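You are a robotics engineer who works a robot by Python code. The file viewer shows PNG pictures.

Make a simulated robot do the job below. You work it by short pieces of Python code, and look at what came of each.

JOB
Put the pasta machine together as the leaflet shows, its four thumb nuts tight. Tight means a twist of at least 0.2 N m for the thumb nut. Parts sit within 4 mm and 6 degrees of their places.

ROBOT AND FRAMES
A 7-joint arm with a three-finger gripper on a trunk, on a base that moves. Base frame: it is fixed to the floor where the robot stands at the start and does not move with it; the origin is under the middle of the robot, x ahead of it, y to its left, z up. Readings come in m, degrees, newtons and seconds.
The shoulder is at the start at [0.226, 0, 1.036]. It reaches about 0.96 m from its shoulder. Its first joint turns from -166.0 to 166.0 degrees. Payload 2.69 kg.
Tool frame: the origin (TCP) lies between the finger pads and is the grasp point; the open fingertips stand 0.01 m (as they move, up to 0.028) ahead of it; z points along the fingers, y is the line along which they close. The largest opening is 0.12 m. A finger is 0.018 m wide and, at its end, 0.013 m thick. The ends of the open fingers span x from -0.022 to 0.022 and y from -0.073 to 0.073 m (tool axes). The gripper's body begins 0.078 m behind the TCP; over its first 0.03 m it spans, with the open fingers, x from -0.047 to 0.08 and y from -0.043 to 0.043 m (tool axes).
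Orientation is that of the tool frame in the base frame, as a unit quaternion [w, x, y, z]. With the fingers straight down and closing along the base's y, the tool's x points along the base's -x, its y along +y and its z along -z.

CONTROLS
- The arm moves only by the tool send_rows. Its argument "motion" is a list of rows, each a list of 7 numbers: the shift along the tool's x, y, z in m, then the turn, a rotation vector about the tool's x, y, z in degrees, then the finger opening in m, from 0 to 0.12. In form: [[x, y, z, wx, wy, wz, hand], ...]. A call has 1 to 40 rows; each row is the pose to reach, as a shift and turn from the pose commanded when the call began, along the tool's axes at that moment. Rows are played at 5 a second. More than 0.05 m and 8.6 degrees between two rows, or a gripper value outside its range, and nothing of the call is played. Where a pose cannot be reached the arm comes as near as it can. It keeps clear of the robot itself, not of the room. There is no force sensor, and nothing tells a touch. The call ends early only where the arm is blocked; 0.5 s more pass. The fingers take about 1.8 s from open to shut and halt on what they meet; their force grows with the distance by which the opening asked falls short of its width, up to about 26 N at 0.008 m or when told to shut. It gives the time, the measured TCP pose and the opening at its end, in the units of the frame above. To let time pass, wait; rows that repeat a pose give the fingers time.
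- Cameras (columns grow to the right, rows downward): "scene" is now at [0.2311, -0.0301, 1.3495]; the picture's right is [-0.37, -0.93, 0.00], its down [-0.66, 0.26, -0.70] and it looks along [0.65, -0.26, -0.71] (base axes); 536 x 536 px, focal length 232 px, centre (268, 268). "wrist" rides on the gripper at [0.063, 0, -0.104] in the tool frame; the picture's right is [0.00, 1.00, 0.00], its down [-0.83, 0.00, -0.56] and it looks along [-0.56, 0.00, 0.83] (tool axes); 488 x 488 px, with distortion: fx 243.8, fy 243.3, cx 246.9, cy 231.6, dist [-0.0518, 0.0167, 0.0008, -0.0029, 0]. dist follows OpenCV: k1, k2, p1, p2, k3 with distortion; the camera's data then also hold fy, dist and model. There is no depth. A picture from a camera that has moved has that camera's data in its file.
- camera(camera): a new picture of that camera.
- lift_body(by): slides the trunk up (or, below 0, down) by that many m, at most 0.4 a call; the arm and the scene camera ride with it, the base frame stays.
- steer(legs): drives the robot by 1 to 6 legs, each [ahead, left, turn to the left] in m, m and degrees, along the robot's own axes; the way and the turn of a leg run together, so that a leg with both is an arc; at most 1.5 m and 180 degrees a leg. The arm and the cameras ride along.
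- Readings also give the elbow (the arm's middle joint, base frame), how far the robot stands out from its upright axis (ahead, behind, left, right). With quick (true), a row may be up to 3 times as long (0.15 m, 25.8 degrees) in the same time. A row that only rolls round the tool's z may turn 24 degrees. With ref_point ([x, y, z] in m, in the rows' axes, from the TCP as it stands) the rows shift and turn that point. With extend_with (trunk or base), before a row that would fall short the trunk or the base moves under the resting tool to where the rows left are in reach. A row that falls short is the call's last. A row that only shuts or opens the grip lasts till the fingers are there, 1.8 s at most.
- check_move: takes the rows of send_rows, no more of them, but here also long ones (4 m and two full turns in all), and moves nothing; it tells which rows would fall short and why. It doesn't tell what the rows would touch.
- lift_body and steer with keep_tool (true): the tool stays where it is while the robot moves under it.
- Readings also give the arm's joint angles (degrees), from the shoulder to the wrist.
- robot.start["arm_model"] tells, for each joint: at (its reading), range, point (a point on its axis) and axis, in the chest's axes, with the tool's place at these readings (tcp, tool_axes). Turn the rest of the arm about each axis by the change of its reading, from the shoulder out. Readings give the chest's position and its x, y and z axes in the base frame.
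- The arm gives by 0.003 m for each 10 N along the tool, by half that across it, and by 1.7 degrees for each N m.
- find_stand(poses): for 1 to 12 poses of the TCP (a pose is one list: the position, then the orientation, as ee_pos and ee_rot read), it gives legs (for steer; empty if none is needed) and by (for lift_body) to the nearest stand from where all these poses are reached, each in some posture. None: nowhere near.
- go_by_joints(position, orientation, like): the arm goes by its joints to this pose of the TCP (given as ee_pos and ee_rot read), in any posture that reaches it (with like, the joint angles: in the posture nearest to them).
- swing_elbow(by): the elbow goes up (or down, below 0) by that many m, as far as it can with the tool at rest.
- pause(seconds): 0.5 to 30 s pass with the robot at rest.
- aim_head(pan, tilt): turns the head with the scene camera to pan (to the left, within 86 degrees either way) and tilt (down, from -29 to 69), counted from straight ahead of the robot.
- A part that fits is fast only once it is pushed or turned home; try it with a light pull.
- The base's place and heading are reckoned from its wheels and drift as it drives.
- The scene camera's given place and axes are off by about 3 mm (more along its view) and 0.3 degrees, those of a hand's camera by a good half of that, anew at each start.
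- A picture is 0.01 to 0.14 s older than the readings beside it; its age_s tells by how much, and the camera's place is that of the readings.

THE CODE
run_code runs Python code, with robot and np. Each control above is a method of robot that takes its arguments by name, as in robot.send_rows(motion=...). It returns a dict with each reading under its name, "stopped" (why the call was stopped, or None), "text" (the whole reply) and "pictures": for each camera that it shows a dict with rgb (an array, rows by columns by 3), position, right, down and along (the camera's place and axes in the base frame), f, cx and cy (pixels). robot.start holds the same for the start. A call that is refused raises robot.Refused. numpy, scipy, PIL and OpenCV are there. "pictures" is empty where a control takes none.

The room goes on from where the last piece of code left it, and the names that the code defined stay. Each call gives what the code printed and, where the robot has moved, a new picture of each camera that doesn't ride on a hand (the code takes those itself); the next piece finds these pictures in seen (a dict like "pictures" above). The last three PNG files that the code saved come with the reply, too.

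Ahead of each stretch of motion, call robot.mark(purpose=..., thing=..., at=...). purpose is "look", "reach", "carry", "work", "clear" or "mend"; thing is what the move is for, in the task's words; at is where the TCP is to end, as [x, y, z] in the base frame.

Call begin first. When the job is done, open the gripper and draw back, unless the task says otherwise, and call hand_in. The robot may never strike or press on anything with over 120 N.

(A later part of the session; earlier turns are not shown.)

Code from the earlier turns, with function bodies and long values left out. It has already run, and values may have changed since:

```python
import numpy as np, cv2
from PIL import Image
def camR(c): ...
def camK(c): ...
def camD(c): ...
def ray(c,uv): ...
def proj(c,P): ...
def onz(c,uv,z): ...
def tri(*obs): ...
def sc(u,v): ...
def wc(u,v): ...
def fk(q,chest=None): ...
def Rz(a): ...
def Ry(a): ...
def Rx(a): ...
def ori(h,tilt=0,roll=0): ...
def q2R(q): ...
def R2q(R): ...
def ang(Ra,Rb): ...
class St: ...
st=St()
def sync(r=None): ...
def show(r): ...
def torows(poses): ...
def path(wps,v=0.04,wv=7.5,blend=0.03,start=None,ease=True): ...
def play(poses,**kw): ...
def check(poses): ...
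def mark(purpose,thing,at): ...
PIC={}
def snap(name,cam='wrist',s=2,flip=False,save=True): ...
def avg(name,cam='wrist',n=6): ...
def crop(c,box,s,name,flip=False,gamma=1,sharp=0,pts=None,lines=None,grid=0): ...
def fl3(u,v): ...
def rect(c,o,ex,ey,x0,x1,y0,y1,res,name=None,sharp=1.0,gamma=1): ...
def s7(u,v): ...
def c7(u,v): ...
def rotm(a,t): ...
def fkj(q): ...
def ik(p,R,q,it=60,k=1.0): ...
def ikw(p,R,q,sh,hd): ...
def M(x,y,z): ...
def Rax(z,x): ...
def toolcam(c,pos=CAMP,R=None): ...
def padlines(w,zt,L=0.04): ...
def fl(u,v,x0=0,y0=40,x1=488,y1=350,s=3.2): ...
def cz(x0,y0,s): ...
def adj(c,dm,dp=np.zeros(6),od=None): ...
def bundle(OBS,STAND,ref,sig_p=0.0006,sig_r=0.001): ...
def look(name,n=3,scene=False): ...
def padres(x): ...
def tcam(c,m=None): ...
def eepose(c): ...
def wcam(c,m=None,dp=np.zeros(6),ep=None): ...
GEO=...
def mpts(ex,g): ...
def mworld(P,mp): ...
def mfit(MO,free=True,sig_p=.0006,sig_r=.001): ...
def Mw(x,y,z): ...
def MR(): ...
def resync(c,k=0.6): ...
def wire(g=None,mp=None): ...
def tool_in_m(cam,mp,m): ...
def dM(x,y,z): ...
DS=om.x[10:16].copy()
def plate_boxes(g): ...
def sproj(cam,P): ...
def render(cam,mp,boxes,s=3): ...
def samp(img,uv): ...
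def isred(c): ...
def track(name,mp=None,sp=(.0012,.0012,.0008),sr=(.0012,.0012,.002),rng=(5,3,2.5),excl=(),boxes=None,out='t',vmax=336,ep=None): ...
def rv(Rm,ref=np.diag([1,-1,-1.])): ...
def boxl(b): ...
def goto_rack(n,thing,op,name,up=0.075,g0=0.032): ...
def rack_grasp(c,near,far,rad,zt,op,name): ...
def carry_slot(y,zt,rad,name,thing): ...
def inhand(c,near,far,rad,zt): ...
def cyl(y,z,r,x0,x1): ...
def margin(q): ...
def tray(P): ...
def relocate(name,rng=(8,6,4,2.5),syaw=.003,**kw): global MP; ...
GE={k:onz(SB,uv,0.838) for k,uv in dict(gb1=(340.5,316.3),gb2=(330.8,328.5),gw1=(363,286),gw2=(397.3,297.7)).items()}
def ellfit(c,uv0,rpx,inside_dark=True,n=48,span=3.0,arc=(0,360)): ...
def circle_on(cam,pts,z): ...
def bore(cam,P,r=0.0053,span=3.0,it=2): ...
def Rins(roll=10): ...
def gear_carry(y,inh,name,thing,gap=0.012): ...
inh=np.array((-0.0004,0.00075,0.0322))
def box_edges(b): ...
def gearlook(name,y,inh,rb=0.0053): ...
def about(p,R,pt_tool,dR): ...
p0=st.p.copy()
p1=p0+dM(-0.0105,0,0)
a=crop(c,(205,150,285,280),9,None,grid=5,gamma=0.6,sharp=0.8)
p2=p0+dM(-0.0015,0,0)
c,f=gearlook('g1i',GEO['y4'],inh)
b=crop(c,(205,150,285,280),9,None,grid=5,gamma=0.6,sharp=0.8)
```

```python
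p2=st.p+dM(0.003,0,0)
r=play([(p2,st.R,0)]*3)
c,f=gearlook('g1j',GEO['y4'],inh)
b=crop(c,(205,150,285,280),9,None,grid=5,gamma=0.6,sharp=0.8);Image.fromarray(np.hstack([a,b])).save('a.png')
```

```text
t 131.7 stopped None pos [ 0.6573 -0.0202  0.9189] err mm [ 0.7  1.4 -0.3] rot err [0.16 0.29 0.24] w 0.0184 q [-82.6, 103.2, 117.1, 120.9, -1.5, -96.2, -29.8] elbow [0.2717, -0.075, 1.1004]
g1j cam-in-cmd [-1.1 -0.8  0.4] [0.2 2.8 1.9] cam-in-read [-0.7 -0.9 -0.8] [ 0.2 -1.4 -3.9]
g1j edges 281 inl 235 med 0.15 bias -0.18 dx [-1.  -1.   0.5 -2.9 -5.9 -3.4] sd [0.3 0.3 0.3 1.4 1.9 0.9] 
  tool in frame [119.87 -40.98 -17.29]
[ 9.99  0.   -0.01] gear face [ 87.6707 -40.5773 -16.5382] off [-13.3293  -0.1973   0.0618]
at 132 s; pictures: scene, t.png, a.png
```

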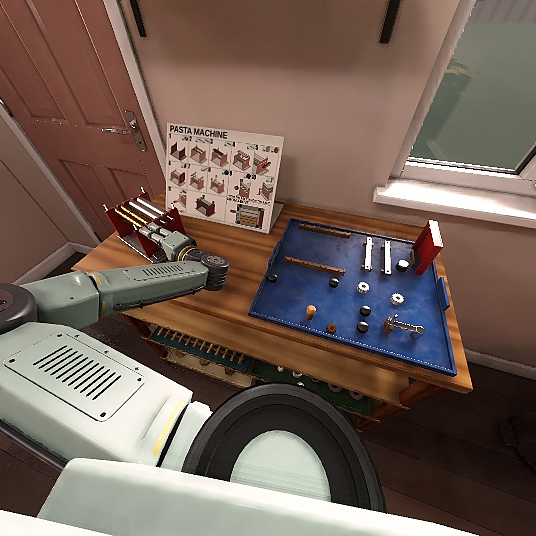

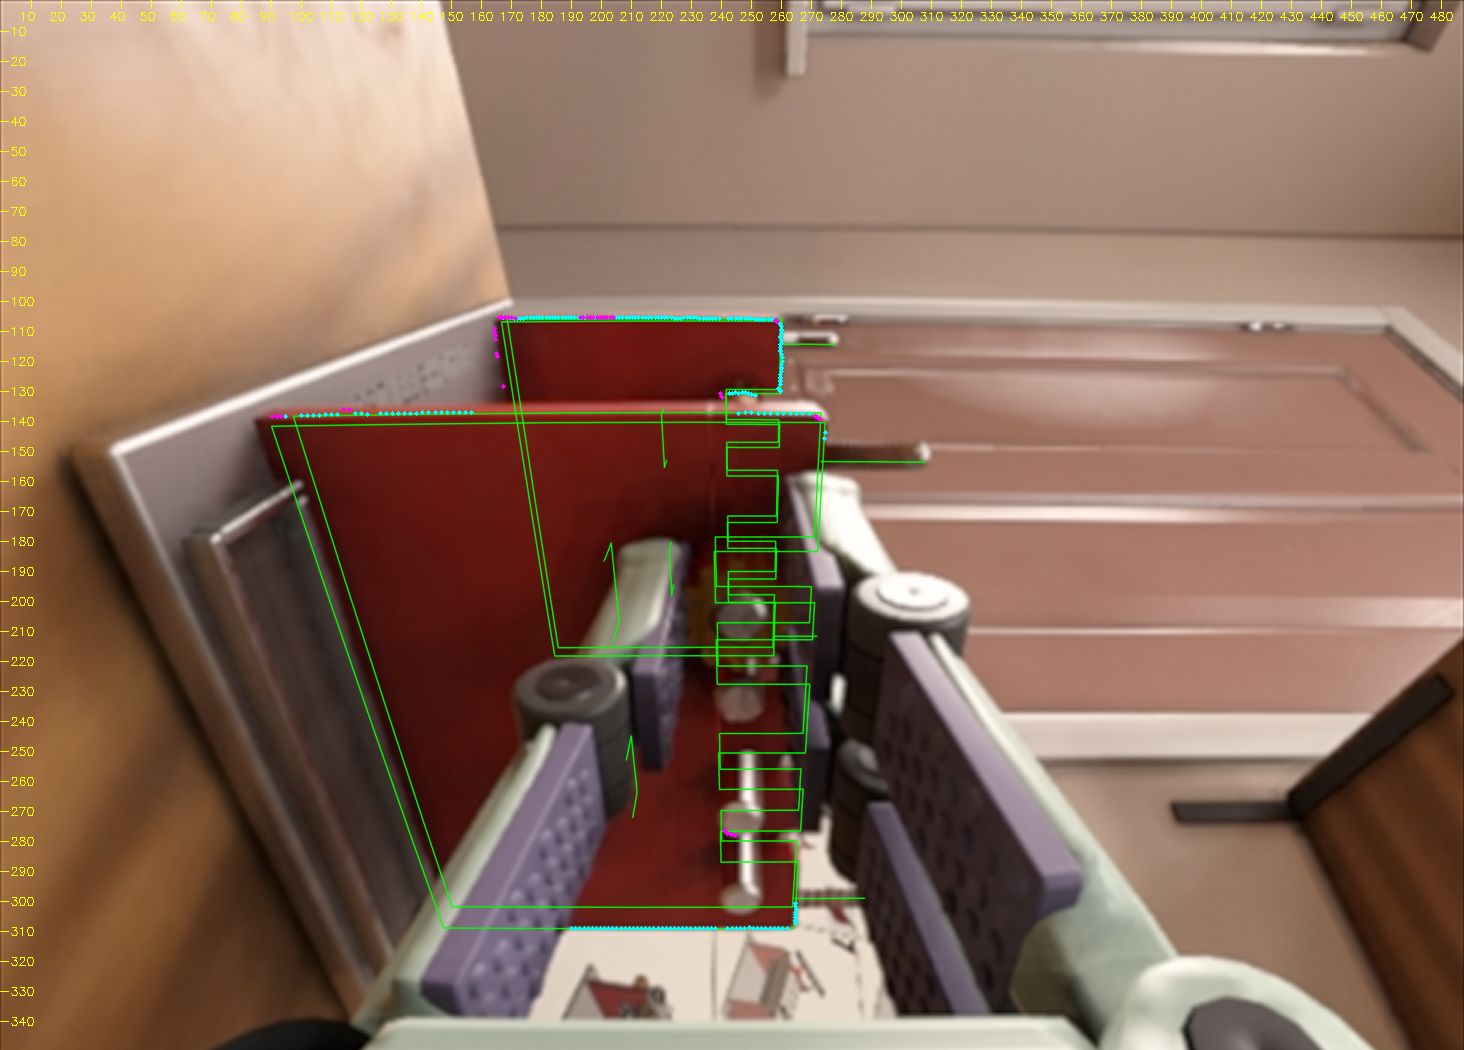

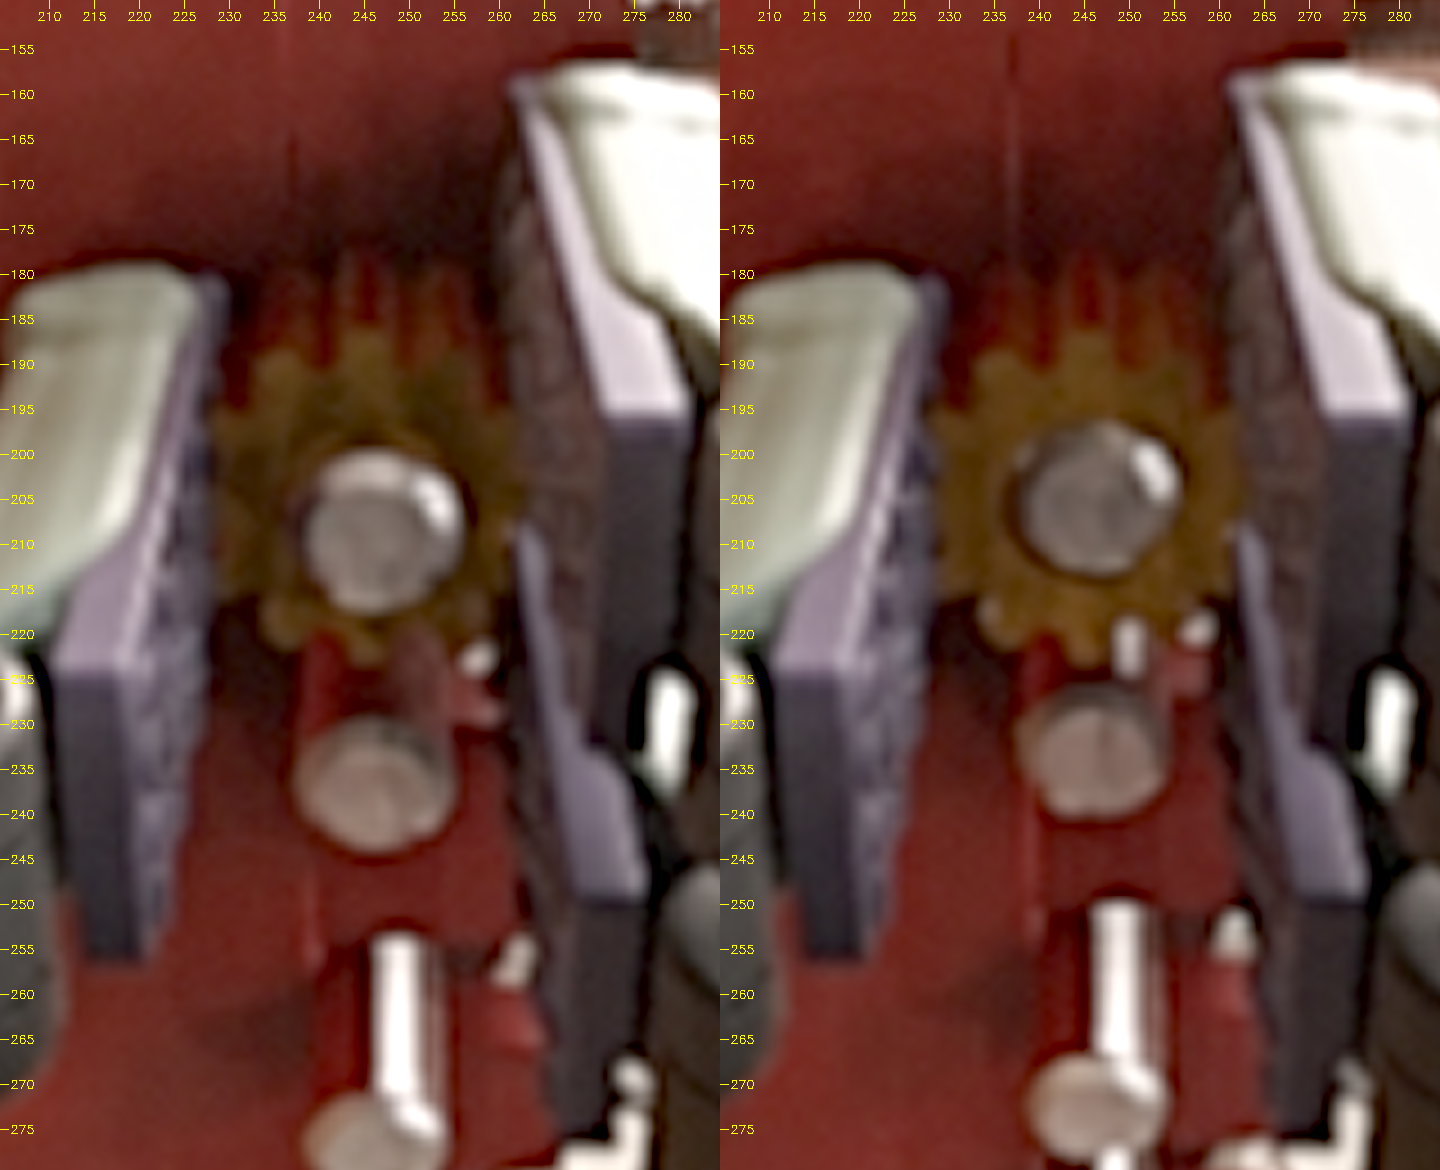

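```python
import inspect
import os
c,f=gearlook('g1k',GEO['y4'],inh)
```

```text
g1k cam-in-cmd [-1.1 -0.8  0.4] [0.2 2.8 1.9] cam-in-read [-0.7 -0.9 -0.8] [ 0.2 -1.4 -3.9]
g1k edges 282 inl 236 med 0.15 bias -0.2 dx [-1.1 -1.   0.6 -2.8 -6.  -3.3] sd [0.3 0.3 0.3 1.4 1.9 0.9] 
  tool in frame [119.92 -41.   -17.28]
[ 9.98  0.01 -0.01] gear face [ 87.7206 -40.5953 -16.5202] off [-13.2794  -0.2153   0.0798]
at 132 s; pictures: t.png, a.png
```

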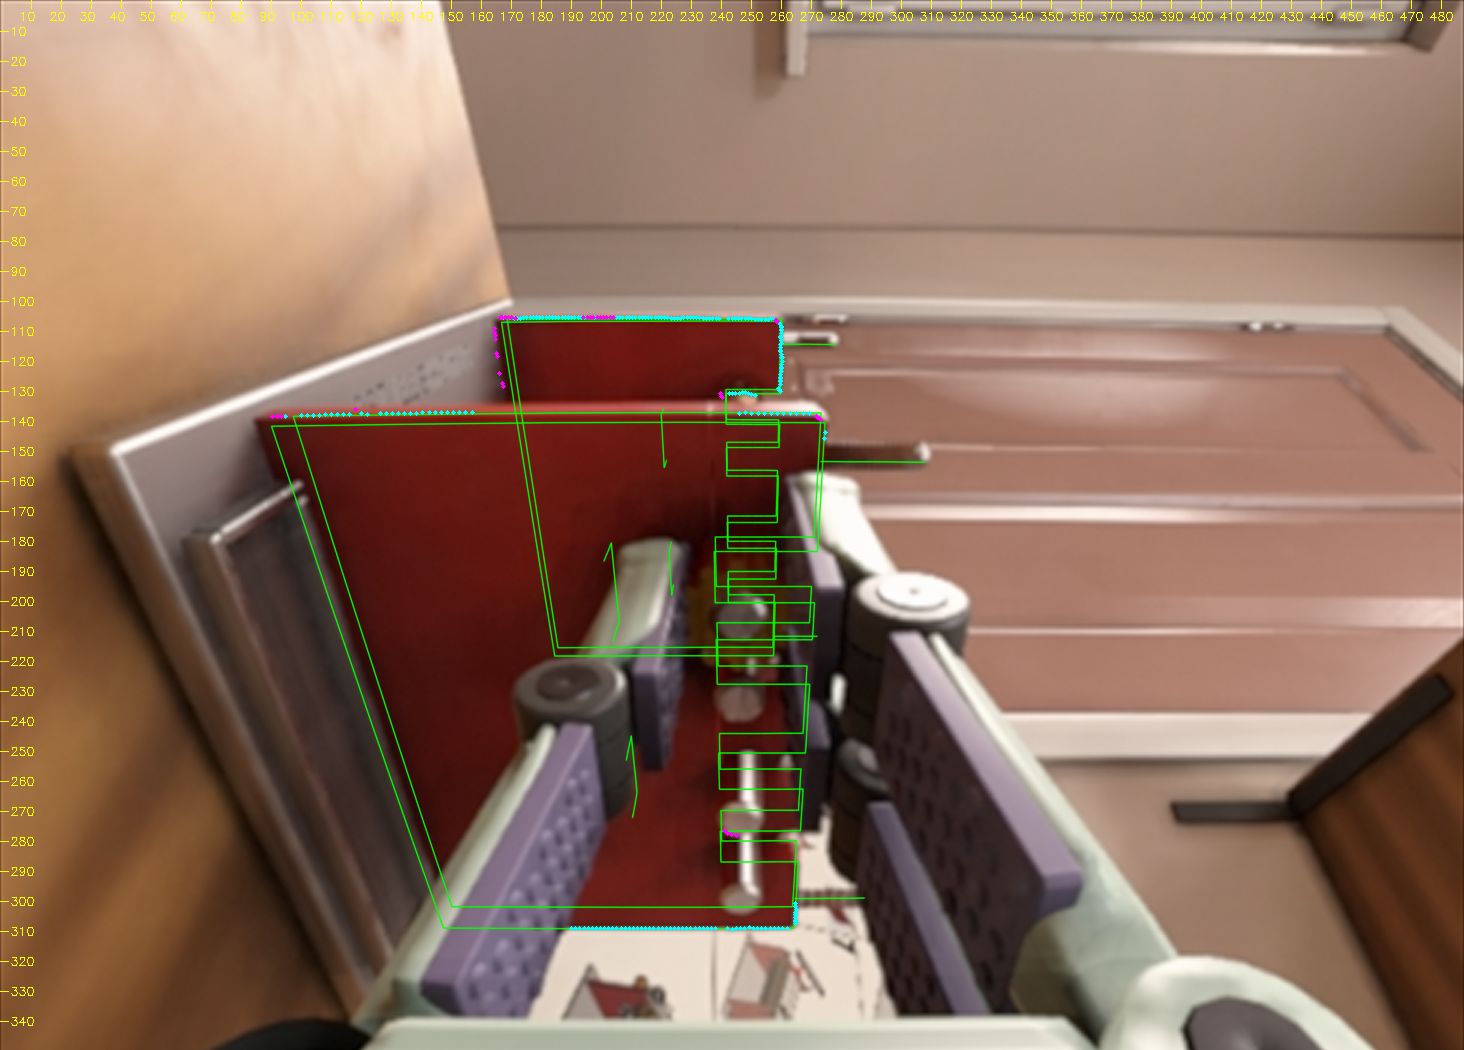

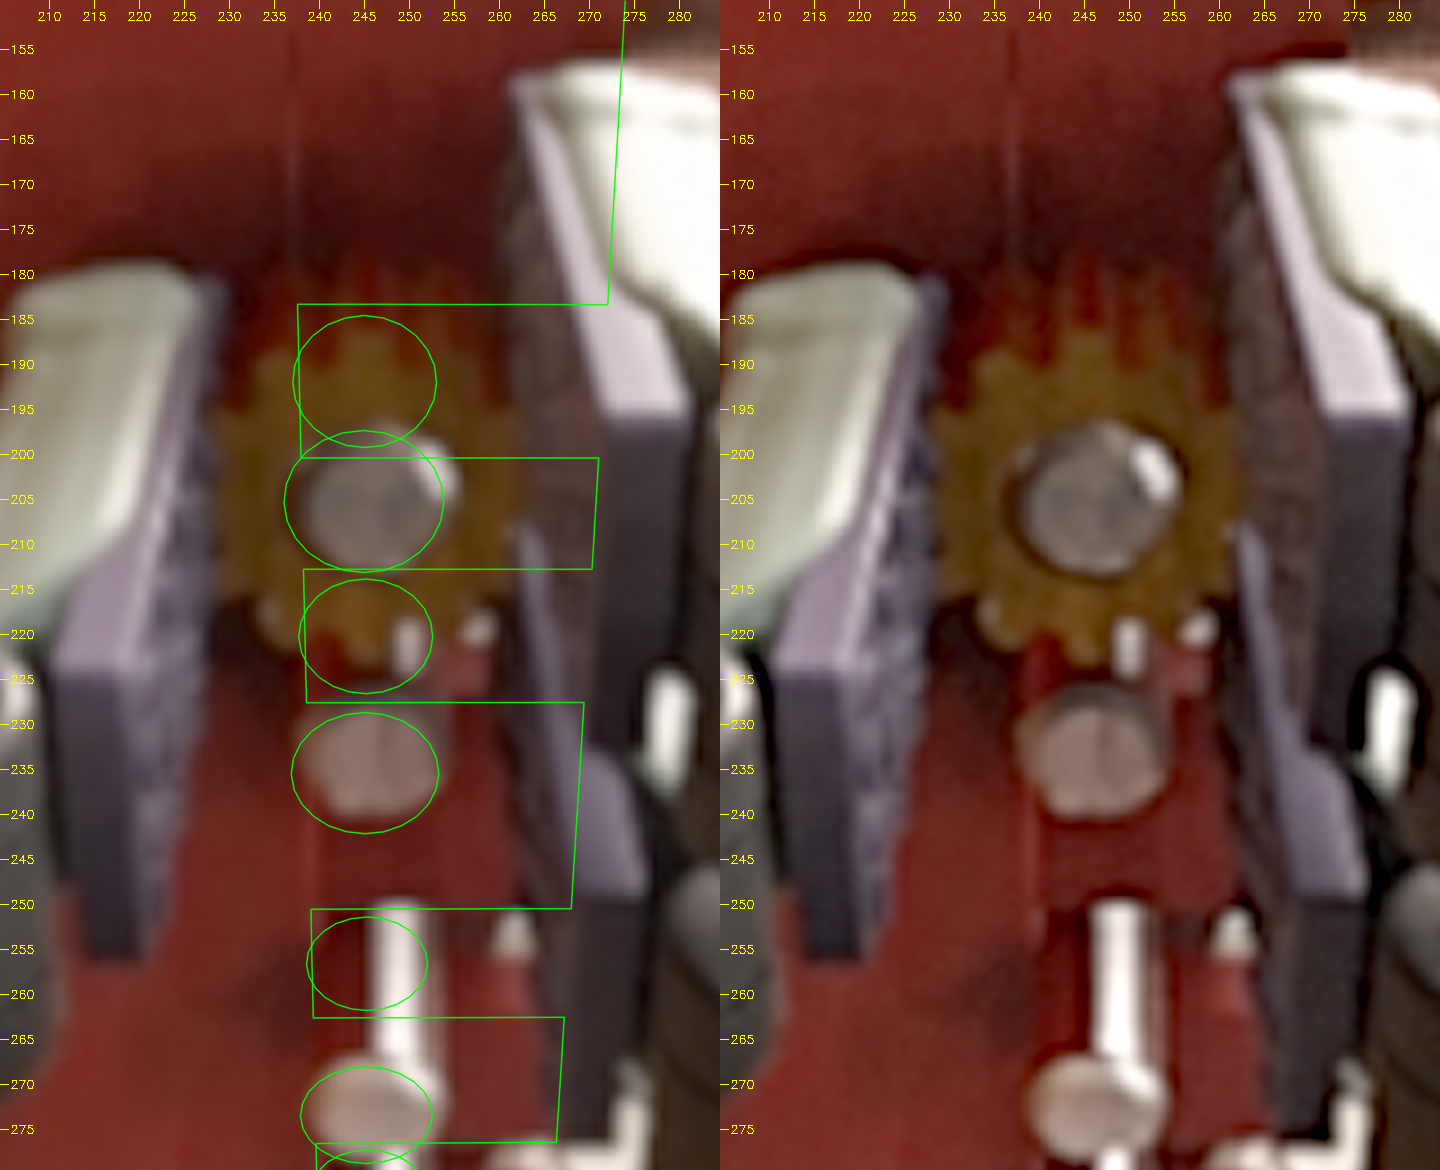

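View leaf1.png

```text
The path leaf1.png is not an absolute path, it should start with `/`. Maybe you meant /leaf1.png?
```

```python
print(os.getcwd())
for k in ['leaf1','leaf2']: print(k,PIC[k]['rgb'].shape, PIC[k]['position'])
Image.fromarray(PIC['leaf2']['rgb']).resize((976,976),Image.BICUBIC).save('a.png')
Image.open('leaf1.png').save('b.png')
```

```text
/workdir/runs/start0
leaf1 (488, 488, 3) [ 0.6787 -0.0997  1.081 ]
leaf2 (488, 488, 3) [ 0.7836 -0.135   1.1096]
at 132 s; pictures: a.png, b.png
```

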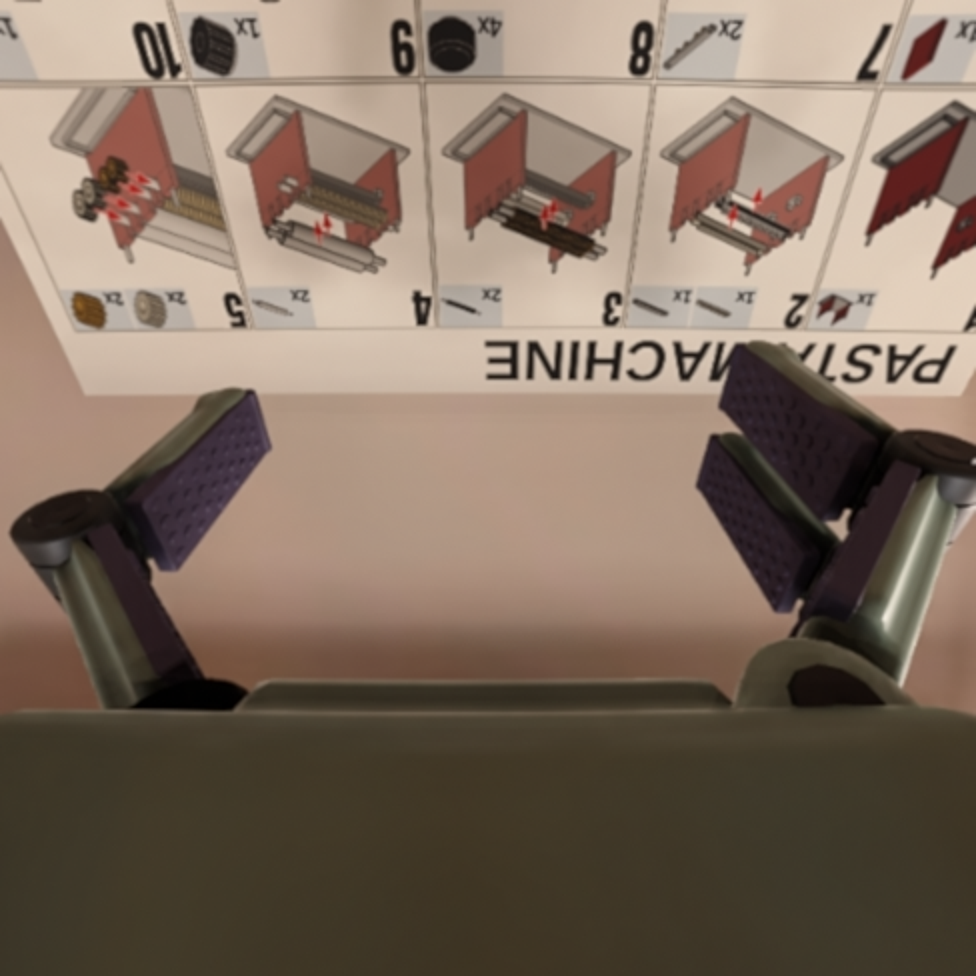

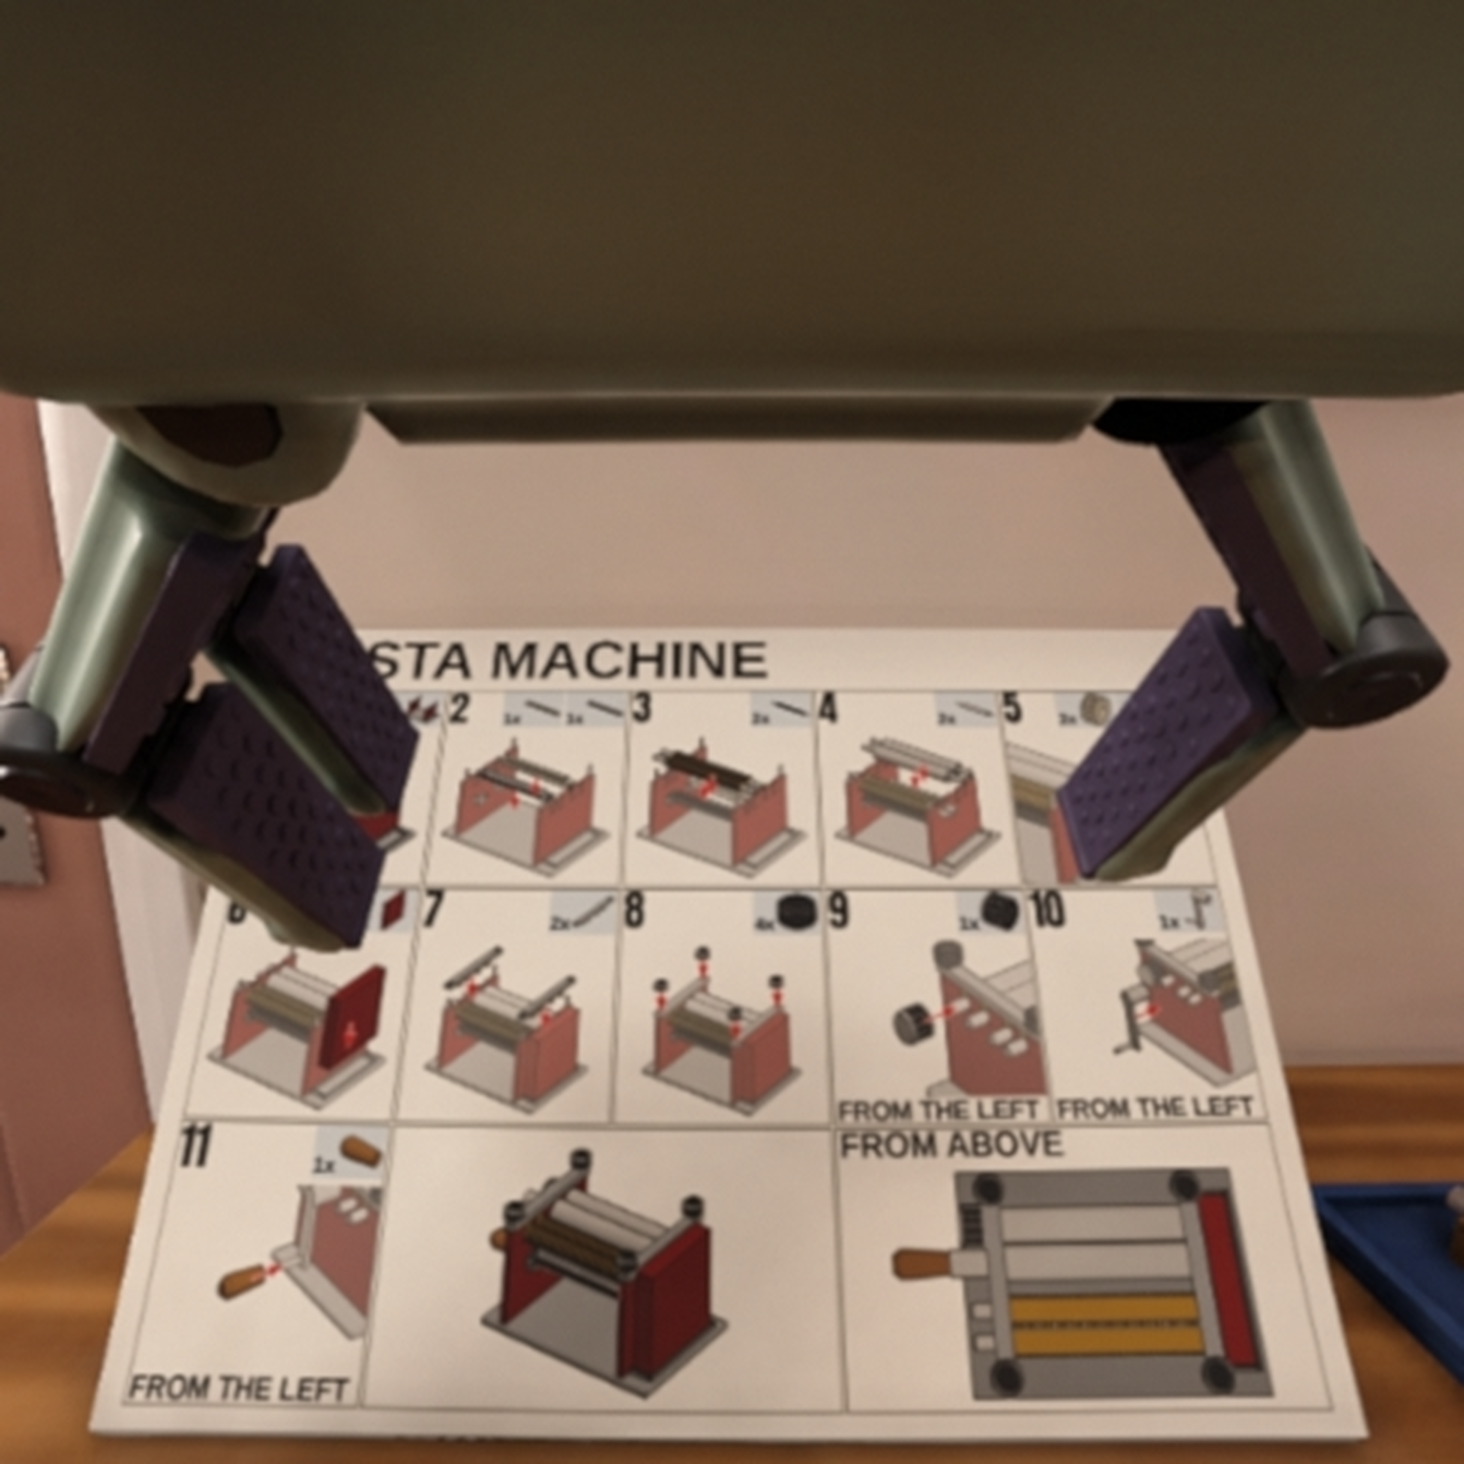

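```python
c=wcam(PIC['gb1a']);print(eepose(PIC['gb1a'])[0])
crop(c,(0,0,488,350),3,'a',grid=20,gamma=0.7,pts=[GE['gb2'],GE['gb1']])
s=adj(PIC['sB'],DS)
crop(s,(200,150,536,486),4,'b',grid=20,gamma=0.7,pts=list(GE.values()))
```

```text
[ 0.5163 -0.5508  0.9497]
at 132 s; pictures: a.png, b.png
```

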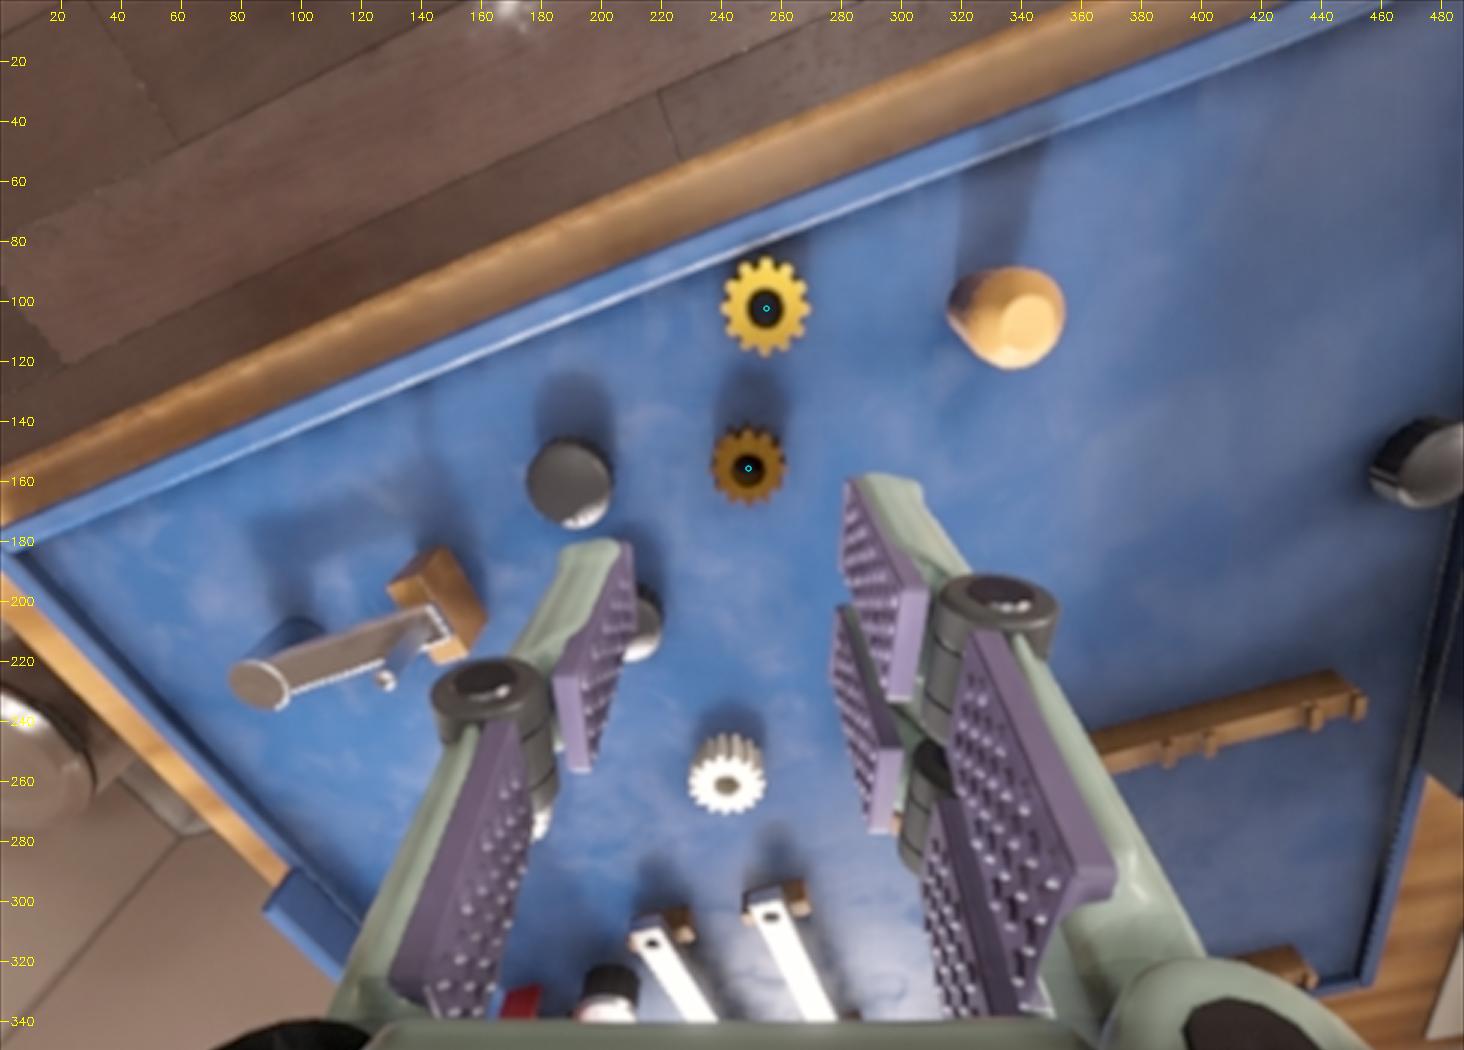

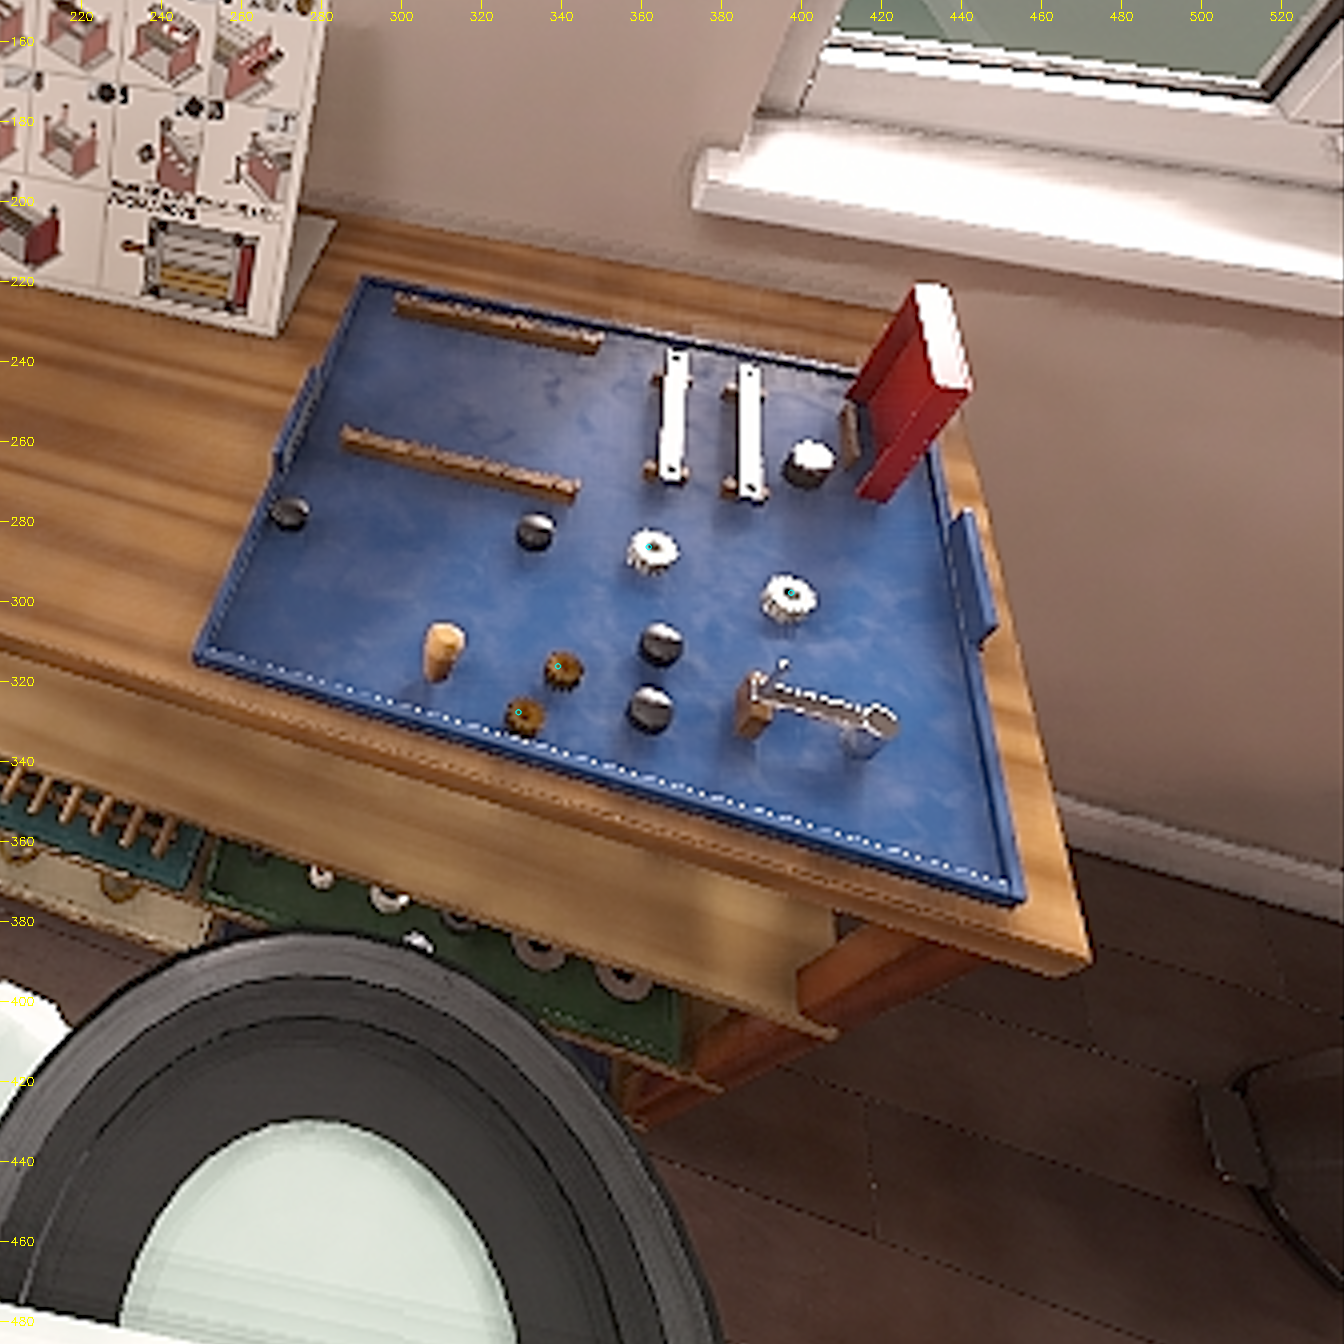

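```python
for k in ['gb1a','gb1b','gb1c']: print(k,eepose(PIC[k])[0])
c=wcam(PIC['gb1b'])
crop(c,(100,0,400,250),4,'a',grid=10,gamma=0.7,pts=[GE['gb2'],GE['gb1']])
c=wcam(PIC['gb1a'])
crop(c,(150,30,350,190),6,'b',grid=10,gamma=0.7,pts=[GE['gb2'],GE['gb1']])
```

```text
gb1a [ 0.5163 -0.5508  0.9497]
gb1b [ 0.5188 -0.5475  0.8781]
gb1c [ 0.5189 -0.5488  0.8572]
at 132 s; pictures: a.png, b.png
```

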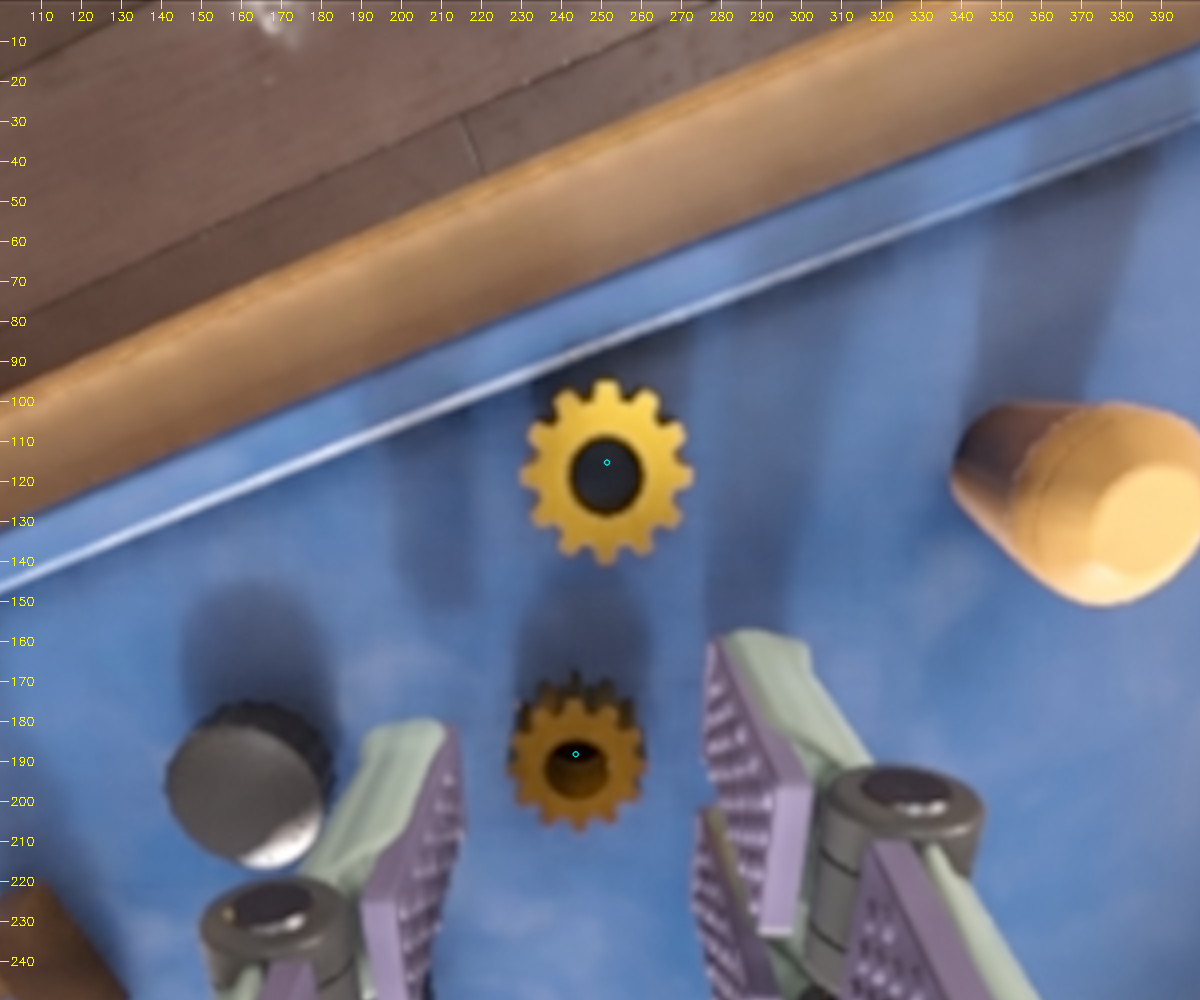

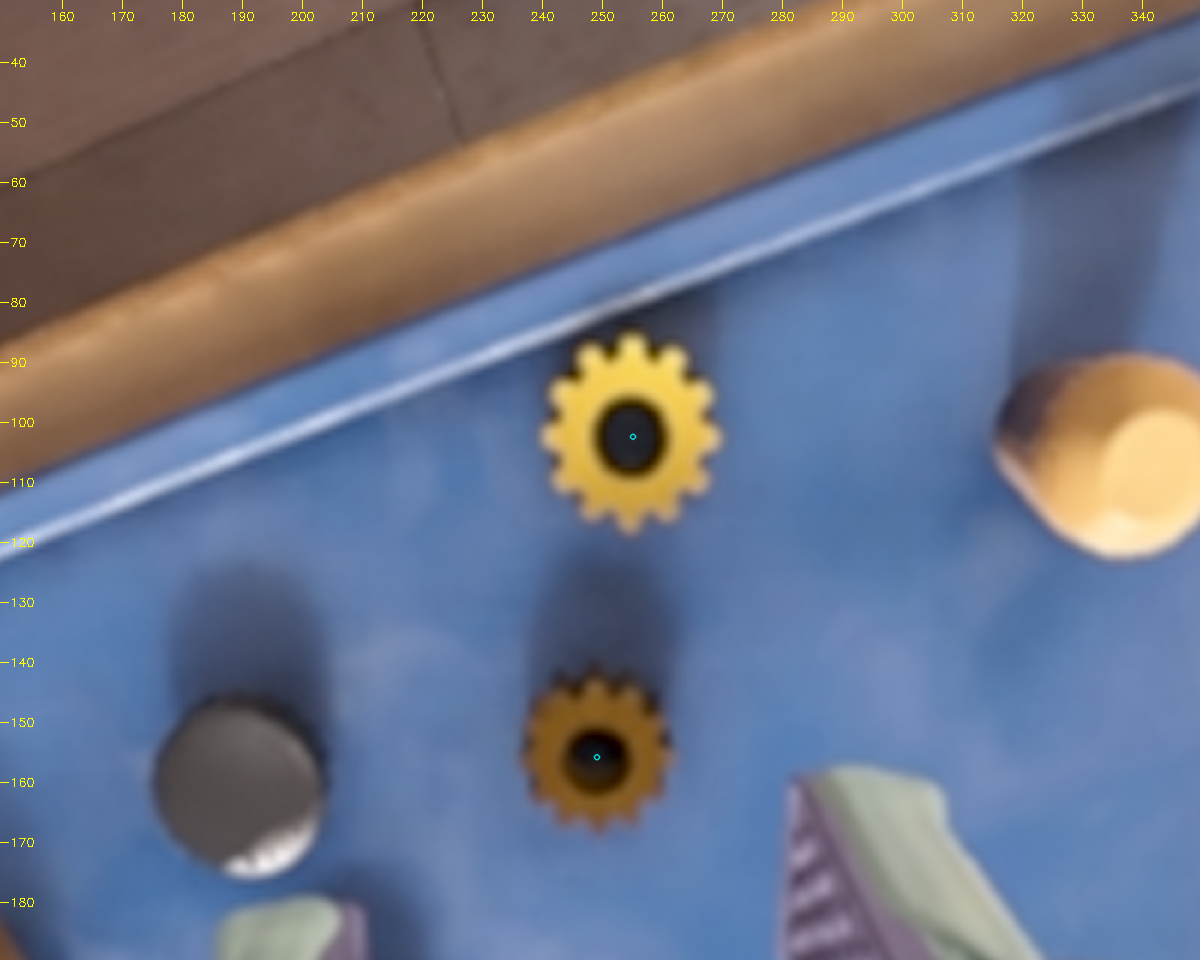

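```python
cb=wcam(PIC['gb1b']);ca=wcam(PIC['gb1a']);s=adj(PIC['sB'],DS)
f=cz(100,0,4);A=[f(0,590),f(1200,118)]
for z in(0.828,0.832,0.836,0.84):
    P=[onz(cb,u,z) for u in A];d=(P[1]-P[0]);d/=np.linalg.norm(d);n=np.array([d[1],-d[0],0])
    g=bore(cb,np.r_[onz(cb,f(606,475),0.8385)])[0]
    print(z,'heading',np.degrees(np.arctan2(d[1],d[0])),'dist',(g-P[0])@n*1000,g, 'scene',proj(s,P).round(1).tolist())
crop(s,(290,300,400,380),10,'a',grid=10,gamma=0.8,lines=[np.array([onz(cb,u,z) for u in A]) for z in (0.828,0.836)])
crop(ca,(380,100,488,350),5,'b',grid=10,gamma=0.6)
```

```text
0.828 heading 79.94287504171088 dist 14.563705125582116 [ 0.4843 -0.5235  0.8385] scene [[369.0, 346.6], [293.5, 324.2]]
0.832 heading 79.94287504171088 dist 14.722569422464101 [ 0.4843 -0.5235  0.8385] scene [[368.4, 345.6], [294.4, 323.7]]
0.836 heading 79.94287504171088 dist 14.88143371934611 [ 0.4843 -0.5235  0.8385] scene [[367.8, 344.6], [295.3, 323.2]]
0.84 heading 79.94287504171089 dist 15.040298016228098 [ 0.4843 -0.5235  0.8385] scene [[367.2, 343.5], [296.3, 322.7]]
at 132 s; pictures: a.png, b.png
```

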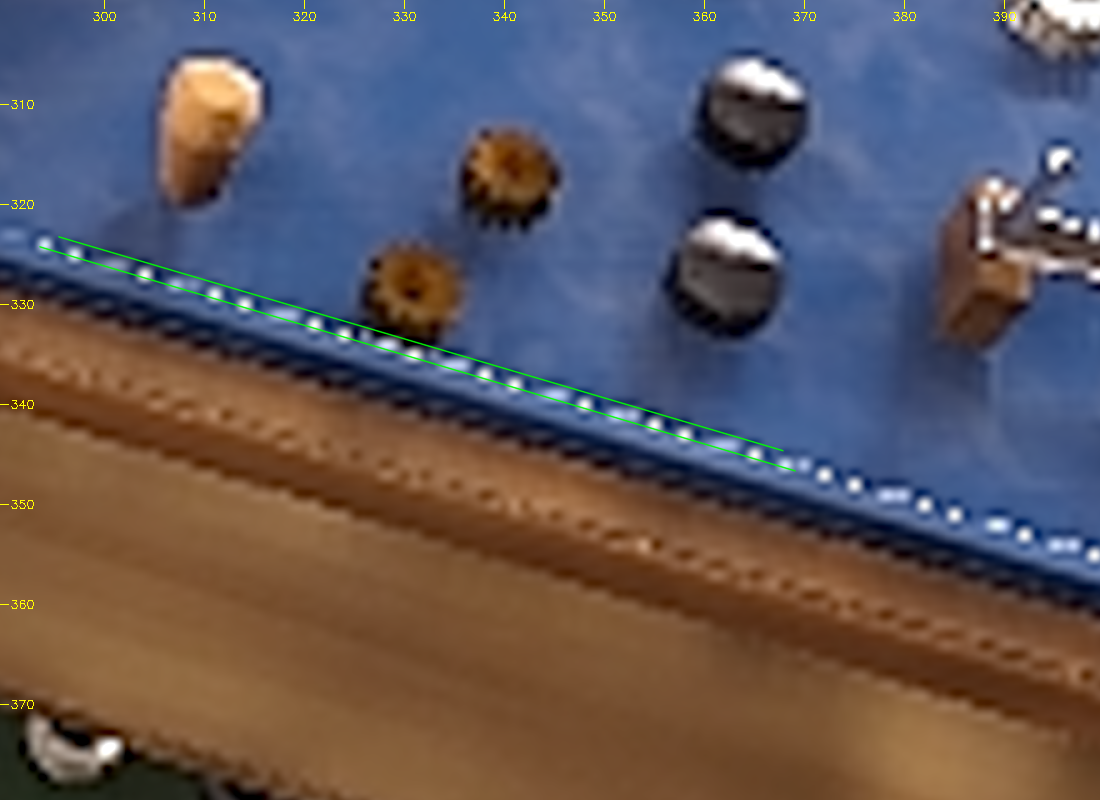

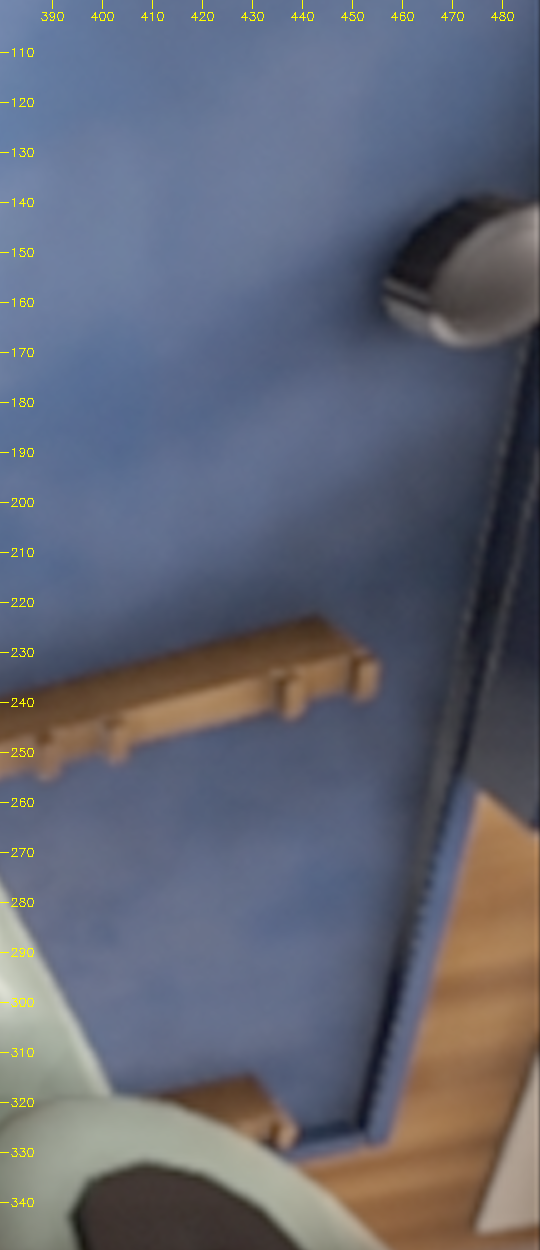

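```python
mark('carry','brass gear',st.p+dM(-0.0042,0,0))
ps=path([(st.p+dM(-0.0042,0,0),None,None,0.002)]);r=play(ps+ps[-1:])
c,f=gearlook('g1l',GEO['y4'],inh)
```

```text
t 132.9 stopped None pos [ 0.6591 -0.0172  0.9182] err mm [ 0.5  0.7 -1. ] rot err [0.16 0.29 0.08] w 0.0184 q [-82.6, 103.1, 117.2, 120.4, -1.2, -95.7, -29.8] elbow [0.2712, -0.0738, 1.0969]
g1l cam-in-cmd [-1.3 -1.5 -0.9] [-1.2  3.2  1.5] cam-in-read [-1.  -0.9 -1.7] [-1.2  1.8 -4.4]
g1l edges 285 inl 239 med 0.17 bias -0.27 dx [-1.2 -0.4  1.3 -1.5 -5.5 -3.9] sd [0.4 0.3 0.3 1.3 1.9 0.9] 
  tool in frame [116.37 -41.2  -17.19]
[ 9.94  0.09 -0.11] gear face [ 84.1722 -40.7387 -16.3885] off [-16.8278  -0.3586   0.2115]
at 133 s; pictures: scene, t.png, a.png
```

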